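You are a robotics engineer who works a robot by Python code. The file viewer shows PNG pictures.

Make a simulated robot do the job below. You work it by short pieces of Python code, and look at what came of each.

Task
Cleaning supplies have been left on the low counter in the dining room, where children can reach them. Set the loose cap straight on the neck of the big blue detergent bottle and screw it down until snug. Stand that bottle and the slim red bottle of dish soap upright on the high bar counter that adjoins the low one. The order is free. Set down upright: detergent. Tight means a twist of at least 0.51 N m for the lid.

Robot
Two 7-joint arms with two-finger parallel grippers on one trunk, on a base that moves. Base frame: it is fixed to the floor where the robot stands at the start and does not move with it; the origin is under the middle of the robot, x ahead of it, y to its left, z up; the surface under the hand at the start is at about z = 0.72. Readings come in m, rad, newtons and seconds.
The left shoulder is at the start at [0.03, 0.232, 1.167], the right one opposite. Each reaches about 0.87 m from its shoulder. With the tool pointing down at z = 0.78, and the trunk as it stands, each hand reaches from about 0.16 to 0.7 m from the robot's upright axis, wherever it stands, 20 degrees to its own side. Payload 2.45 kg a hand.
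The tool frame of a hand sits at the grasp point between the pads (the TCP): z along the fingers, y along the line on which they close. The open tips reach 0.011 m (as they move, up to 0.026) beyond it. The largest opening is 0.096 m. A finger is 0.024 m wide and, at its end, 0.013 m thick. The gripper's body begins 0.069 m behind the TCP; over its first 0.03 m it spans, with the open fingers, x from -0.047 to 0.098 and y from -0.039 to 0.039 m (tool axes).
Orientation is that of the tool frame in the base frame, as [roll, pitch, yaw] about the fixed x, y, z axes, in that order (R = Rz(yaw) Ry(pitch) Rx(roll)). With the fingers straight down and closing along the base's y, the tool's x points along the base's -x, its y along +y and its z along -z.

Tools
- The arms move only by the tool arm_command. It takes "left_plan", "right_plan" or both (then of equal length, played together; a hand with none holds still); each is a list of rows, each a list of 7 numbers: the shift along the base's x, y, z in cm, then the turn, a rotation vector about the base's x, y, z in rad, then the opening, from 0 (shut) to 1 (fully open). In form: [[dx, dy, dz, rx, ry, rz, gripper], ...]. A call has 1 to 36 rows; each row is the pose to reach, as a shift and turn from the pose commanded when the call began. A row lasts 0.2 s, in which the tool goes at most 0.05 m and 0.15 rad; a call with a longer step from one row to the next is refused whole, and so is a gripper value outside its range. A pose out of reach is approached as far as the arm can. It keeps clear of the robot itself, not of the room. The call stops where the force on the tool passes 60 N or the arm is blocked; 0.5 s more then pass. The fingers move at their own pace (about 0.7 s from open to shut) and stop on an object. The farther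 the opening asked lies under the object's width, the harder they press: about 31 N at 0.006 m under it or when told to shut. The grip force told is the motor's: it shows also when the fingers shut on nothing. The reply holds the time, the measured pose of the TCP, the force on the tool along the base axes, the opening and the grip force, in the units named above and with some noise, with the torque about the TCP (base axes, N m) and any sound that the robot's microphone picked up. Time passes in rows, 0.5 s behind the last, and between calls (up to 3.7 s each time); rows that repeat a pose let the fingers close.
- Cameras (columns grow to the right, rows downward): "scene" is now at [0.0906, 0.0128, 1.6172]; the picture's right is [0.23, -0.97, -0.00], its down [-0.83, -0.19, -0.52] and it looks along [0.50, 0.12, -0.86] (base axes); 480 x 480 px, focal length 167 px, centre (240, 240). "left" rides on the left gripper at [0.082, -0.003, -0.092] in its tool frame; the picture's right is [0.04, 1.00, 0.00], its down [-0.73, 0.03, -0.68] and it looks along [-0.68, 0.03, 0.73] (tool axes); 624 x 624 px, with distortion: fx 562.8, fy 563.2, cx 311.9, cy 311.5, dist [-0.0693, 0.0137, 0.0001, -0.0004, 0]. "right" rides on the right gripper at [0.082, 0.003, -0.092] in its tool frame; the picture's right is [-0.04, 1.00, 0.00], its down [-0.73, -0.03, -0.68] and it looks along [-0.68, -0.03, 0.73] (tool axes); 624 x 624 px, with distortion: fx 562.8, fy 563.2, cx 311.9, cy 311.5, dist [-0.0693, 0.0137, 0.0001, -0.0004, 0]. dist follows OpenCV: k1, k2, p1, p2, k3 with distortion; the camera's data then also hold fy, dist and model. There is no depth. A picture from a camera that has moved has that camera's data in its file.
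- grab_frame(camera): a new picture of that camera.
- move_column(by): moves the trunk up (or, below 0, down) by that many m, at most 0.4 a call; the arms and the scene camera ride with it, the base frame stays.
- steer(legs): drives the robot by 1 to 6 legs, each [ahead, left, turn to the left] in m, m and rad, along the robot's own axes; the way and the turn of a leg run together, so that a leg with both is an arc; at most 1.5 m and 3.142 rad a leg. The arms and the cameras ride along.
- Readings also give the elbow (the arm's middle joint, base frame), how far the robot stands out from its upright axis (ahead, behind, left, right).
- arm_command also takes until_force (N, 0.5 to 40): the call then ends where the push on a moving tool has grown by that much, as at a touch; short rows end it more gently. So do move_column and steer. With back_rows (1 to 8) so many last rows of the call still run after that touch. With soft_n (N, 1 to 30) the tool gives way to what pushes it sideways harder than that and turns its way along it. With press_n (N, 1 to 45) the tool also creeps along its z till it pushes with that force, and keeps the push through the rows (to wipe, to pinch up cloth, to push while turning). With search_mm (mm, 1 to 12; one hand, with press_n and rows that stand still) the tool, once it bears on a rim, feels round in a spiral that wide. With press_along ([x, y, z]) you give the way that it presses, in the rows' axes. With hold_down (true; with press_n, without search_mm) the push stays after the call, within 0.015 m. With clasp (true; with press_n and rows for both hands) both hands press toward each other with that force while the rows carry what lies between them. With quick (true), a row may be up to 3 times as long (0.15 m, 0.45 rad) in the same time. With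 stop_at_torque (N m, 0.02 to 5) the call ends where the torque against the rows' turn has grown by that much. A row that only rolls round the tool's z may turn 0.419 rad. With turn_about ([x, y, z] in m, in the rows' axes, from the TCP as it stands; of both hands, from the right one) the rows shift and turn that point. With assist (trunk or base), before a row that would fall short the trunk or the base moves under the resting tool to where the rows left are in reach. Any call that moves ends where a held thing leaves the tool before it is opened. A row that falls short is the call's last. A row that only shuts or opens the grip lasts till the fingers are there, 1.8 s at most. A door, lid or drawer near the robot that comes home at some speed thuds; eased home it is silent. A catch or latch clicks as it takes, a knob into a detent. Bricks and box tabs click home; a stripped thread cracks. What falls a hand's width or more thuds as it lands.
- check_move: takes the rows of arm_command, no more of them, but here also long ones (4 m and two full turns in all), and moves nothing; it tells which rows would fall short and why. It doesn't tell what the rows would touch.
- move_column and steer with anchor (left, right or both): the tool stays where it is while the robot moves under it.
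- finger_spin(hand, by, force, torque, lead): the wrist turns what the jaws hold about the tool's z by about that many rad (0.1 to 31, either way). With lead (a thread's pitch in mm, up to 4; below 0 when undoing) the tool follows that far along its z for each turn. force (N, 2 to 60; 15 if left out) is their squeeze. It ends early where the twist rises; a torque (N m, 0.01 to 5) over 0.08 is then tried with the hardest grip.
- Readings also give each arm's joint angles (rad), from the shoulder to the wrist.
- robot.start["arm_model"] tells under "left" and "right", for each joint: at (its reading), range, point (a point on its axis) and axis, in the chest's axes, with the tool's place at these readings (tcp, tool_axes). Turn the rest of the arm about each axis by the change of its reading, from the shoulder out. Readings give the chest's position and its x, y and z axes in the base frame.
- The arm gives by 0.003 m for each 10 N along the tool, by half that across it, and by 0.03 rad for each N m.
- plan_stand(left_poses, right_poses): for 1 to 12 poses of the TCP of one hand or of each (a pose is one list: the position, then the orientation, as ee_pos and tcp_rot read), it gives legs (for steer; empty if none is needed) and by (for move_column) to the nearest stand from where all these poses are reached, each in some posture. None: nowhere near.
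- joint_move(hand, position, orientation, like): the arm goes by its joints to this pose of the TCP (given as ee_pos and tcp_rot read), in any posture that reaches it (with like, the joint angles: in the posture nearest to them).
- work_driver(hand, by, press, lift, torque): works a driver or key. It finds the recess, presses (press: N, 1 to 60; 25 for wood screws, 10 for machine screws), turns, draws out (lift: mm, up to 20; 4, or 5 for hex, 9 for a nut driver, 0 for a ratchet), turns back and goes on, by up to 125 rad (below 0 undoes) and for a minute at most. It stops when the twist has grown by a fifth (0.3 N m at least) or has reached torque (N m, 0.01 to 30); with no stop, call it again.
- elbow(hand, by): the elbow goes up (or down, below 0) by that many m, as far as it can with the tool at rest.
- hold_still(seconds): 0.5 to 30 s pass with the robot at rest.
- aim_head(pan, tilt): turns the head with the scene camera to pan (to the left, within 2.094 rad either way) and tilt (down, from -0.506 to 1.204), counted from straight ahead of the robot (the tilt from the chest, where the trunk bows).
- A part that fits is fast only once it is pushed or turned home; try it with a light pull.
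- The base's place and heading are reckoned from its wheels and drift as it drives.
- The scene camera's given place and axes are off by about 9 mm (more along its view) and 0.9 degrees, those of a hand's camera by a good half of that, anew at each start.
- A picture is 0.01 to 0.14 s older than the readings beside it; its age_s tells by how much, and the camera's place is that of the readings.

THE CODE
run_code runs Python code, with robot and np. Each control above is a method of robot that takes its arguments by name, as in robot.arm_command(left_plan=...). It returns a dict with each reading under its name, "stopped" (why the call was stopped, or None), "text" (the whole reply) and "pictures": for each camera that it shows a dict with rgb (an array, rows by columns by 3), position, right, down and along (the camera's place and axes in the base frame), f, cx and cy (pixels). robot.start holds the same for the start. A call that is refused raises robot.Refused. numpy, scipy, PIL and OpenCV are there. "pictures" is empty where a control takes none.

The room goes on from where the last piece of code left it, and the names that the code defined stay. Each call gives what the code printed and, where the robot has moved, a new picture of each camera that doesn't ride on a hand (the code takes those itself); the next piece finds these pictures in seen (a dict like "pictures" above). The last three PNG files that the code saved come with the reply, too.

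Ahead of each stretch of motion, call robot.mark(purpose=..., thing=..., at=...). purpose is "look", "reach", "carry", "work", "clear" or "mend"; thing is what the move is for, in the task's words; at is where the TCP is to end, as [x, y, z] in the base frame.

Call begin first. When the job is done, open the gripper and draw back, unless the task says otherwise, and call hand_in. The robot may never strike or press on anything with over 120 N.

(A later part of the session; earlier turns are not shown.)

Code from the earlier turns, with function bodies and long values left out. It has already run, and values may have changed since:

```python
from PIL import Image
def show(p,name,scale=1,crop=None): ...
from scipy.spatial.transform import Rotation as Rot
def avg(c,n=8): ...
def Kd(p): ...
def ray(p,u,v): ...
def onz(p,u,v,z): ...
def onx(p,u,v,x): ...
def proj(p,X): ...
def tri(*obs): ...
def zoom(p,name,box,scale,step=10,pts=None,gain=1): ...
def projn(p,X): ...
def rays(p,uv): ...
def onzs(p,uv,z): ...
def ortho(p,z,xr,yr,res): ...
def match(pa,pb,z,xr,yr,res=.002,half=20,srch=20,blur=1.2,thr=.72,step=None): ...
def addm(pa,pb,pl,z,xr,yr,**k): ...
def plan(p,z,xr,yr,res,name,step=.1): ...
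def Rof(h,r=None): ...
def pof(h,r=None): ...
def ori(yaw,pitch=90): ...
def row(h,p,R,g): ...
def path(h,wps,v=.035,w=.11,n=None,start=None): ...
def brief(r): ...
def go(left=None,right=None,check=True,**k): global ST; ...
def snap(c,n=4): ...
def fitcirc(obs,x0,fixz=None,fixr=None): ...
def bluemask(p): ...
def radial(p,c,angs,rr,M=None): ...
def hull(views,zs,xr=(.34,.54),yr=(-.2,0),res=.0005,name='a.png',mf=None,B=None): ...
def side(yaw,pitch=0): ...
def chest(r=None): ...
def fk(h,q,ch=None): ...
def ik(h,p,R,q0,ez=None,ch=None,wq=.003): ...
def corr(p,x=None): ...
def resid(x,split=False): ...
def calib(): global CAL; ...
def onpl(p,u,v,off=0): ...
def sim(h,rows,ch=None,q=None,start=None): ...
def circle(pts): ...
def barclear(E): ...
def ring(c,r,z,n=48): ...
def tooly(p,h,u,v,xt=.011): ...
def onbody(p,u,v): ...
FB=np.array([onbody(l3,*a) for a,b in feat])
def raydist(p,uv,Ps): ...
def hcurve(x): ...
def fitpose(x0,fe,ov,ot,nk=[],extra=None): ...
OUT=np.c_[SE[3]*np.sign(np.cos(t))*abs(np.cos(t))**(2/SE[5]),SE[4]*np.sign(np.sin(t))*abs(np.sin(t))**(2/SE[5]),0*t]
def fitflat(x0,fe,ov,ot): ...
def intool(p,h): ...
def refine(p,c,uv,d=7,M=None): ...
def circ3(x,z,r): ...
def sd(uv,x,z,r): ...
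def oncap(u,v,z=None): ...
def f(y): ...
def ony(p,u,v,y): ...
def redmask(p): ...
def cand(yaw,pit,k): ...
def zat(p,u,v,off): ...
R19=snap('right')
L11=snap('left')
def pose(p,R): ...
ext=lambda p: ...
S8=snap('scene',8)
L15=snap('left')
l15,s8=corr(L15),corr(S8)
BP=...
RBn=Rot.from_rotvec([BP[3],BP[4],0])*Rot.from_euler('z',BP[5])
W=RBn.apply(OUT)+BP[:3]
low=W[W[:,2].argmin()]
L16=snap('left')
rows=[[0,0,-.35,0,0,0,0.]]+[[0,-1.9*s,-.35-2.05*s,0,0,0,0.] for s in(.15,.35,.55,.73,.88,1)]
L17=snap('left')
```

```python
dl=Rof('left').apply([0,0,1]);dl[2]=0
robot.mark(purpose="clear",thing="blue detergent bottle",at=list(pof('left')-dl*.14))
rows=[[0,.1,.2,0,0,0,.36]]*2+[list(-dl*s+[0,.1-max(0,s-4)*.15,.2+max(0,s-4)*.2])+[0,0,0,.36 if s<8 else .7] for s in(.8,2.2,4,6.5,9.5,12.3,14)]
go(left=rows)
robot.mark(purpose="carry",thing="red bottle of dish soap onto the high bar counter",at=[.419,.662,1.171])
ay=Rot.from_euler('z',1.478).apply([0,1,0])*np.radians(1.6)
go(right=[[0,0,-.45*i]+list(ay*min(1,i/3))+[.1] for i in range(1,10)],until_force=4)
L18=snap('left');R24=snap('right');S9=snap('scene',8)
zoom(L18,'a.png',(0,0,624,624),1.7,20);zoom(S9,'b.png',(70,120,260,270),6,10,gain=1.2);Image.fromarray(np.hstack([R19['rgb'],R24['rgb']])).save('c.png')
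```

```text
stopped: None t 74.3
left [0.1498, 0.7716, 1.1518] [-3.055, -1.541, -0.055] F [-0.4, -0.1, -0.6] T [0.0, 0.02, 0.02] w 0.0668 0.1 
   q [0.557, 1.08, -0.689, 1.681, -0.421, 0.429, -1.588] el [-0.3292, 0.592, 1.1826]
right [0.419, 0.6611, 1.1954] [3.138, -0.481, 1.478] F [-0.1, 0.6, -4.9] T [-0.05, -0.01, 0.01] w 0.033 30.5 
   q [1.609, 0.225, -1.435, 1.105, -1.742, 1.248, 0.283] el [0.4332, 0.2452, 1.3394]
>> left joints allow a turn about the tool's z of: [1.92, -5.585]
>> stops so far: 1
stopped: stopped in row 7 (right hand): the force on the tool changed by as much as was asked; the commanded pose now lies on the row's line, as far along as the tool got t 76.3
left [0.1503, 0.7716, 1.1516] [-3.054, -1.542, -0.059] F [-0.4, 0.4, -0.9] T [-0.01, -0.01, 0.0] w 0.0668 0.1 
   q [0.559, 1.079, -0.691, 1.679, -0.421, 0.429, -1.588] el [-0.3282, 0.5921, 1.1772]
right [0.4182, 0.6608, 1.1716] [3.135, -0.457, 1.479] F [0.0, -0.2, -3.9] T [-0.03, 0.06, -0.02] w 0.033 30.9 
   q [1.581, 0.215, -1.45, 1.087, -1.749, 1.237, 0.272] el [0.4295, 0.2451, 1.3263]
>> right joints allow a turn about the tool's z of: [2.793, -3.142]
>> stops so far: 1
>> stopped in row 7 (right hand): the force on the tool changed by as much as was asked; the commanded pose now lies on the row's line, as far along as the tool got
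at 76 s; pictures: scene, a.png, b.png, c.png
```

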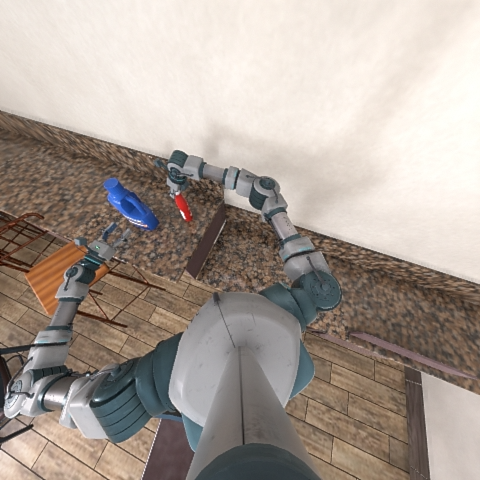

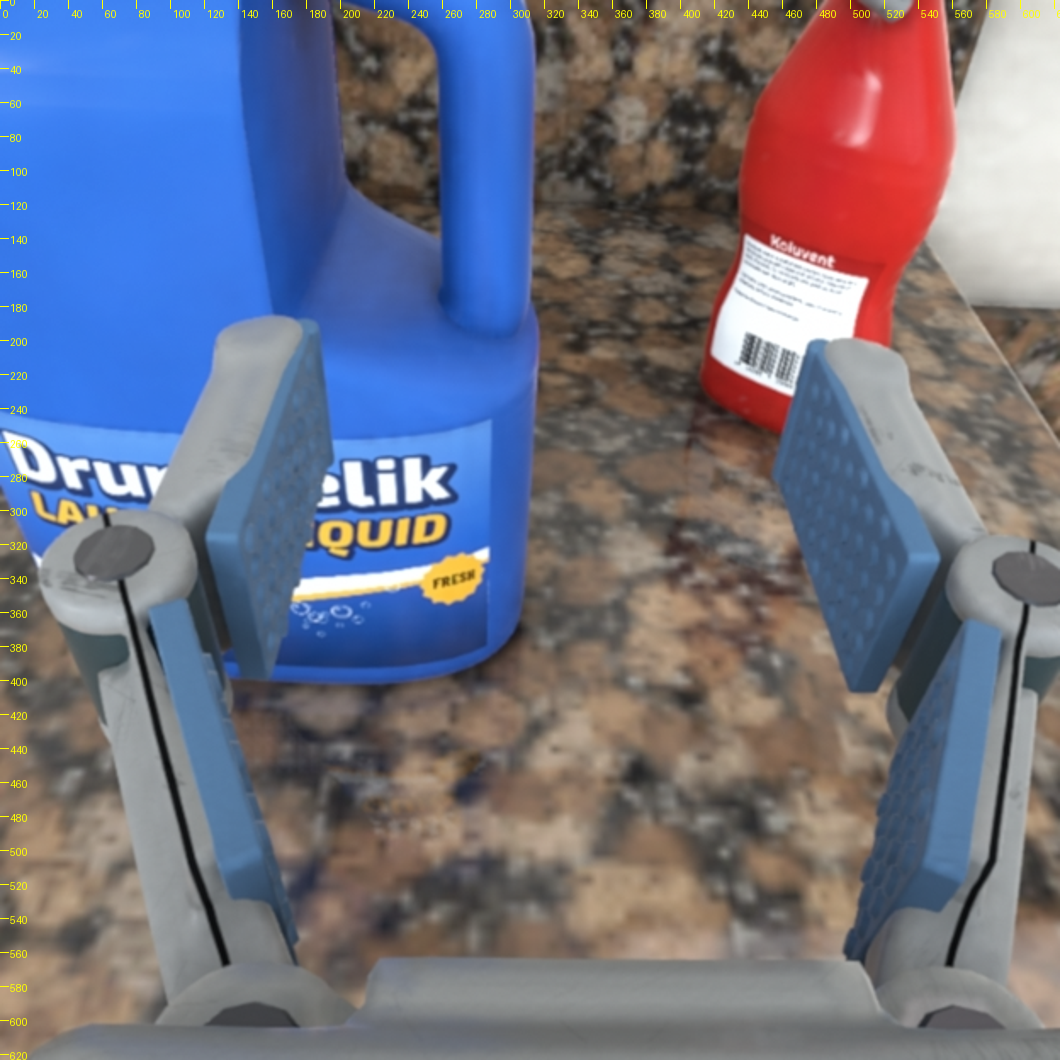

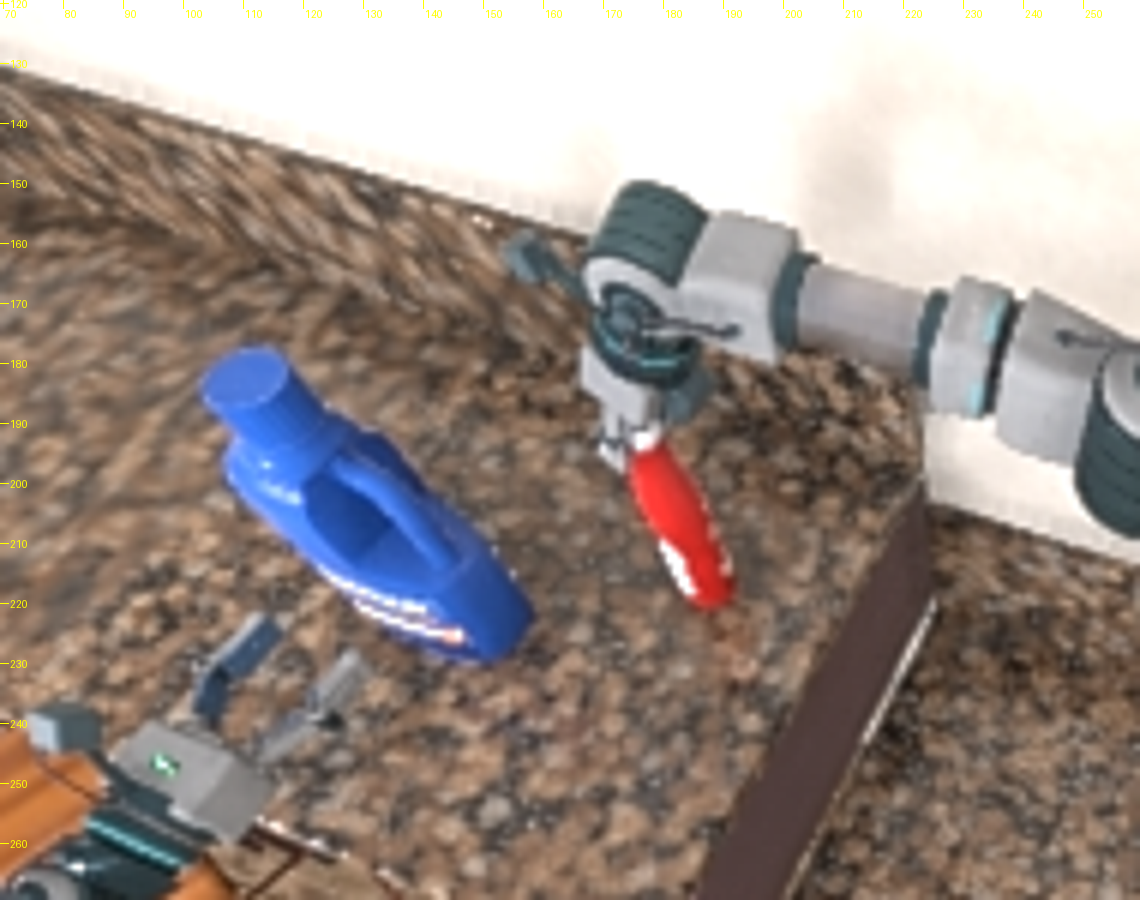

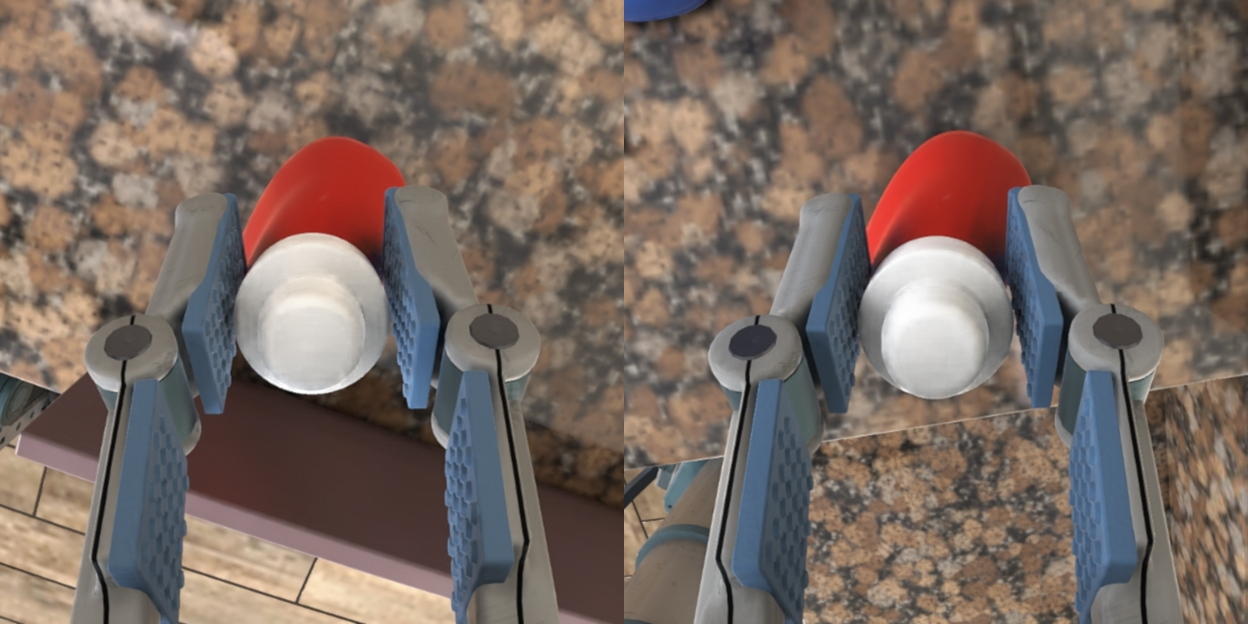

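```python
dr=Rof('right').apply([0,0,1])
end=-dr*10+np.array([-2,-5,0])
robot.mark(purpose="clear",thing="red bottle of dish soap",at=list(pof('right')+end/100))
rows=[[0,0,-.15,0,0,0,.1],[0,0,-.15,0,0,0,.4],[0,0,-.15,0,0,0,.7]]+[list(v)+[0,0,0,.75] for v in(-dr*1,-dr*3,-dr*5.5,-dr*8+[-.7,-1.5,0],-dr*9.5+[-1.5,-3.7,0],end)]
go(right=rows)
L19=snap('left');R25=snap('right');S10=snap('scene',8)
Image.fromarray(np.hstack([L19['rgb'],R25['rgb']])).save('a.png');zoom(S10,'b.png',(80,150,230,250),8,10,gain=1.2)
```

```text
stopped: None t 79.9
left [0.1499, 0.7711, 1.1519] [-3.038, -1.543, -0.071] F [-0.2, -0.4, 0.0] T [0.0, 0.02, -0.01] w 0.0668 0.1 
   q [0.559, 1.077, -0.689, 1.676, -0.421, 0.433, -1.588] el [-0.3282, 0.5921, 1.1772]
right [0.3929, 0.5707, 1.2594] [3.136, -0.453, 1.479] F [-0.5, -0.5, -0.2] T [-0.02, 0.01, 0.01] w 0.0715 0.0 
   q [1.703, 0.45, -1.384, 1.532, -1.681, 1.414, 0.483] el [0.4739, 0.1802, 1.3693]
>> right joints allow a turn about the tool's z of: [2.443, -3.491]
>> stops so far: 1
at 80 s; pictures: scene, a.png, b.png
```

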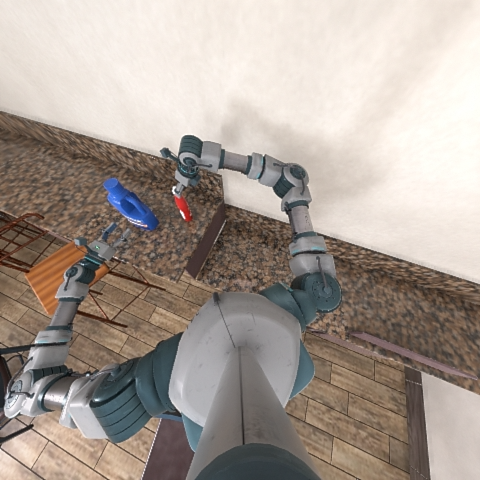

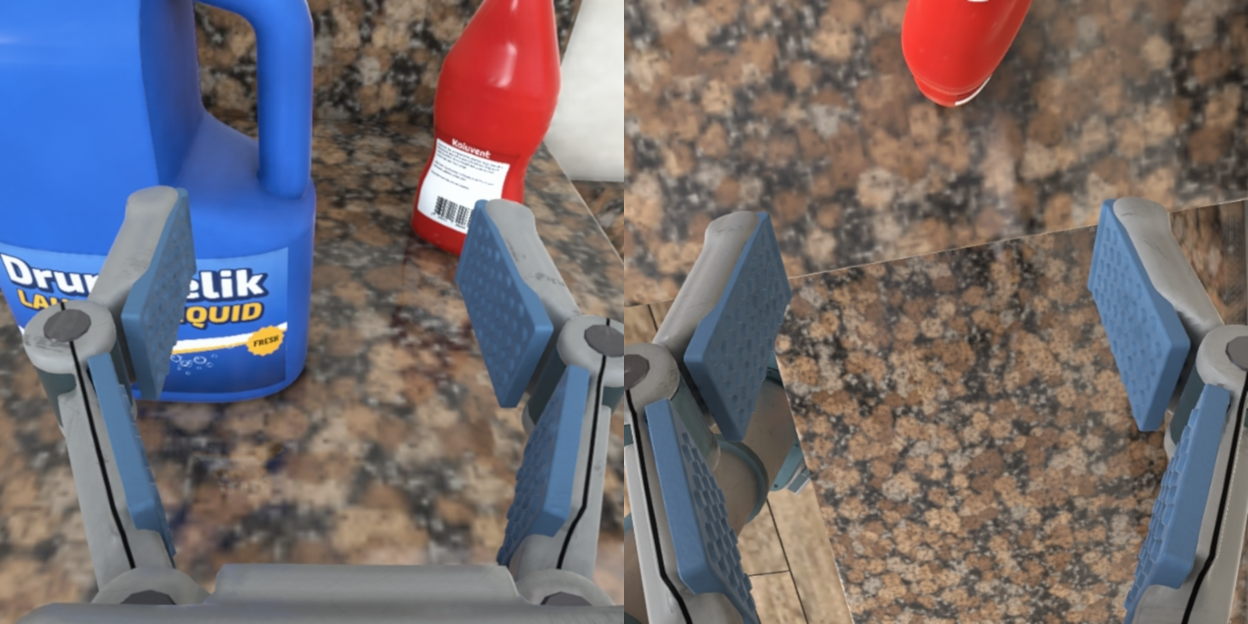

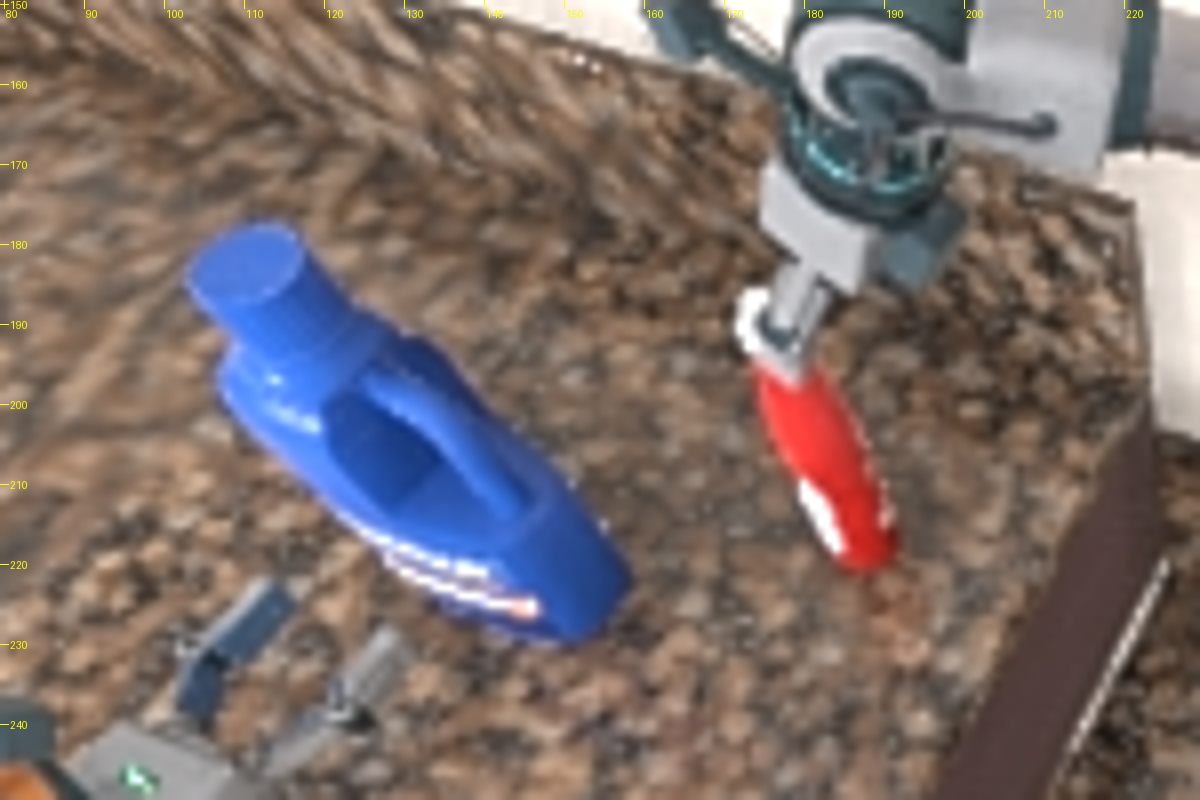

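Request:
hand_in()

```text
Handed in.
```

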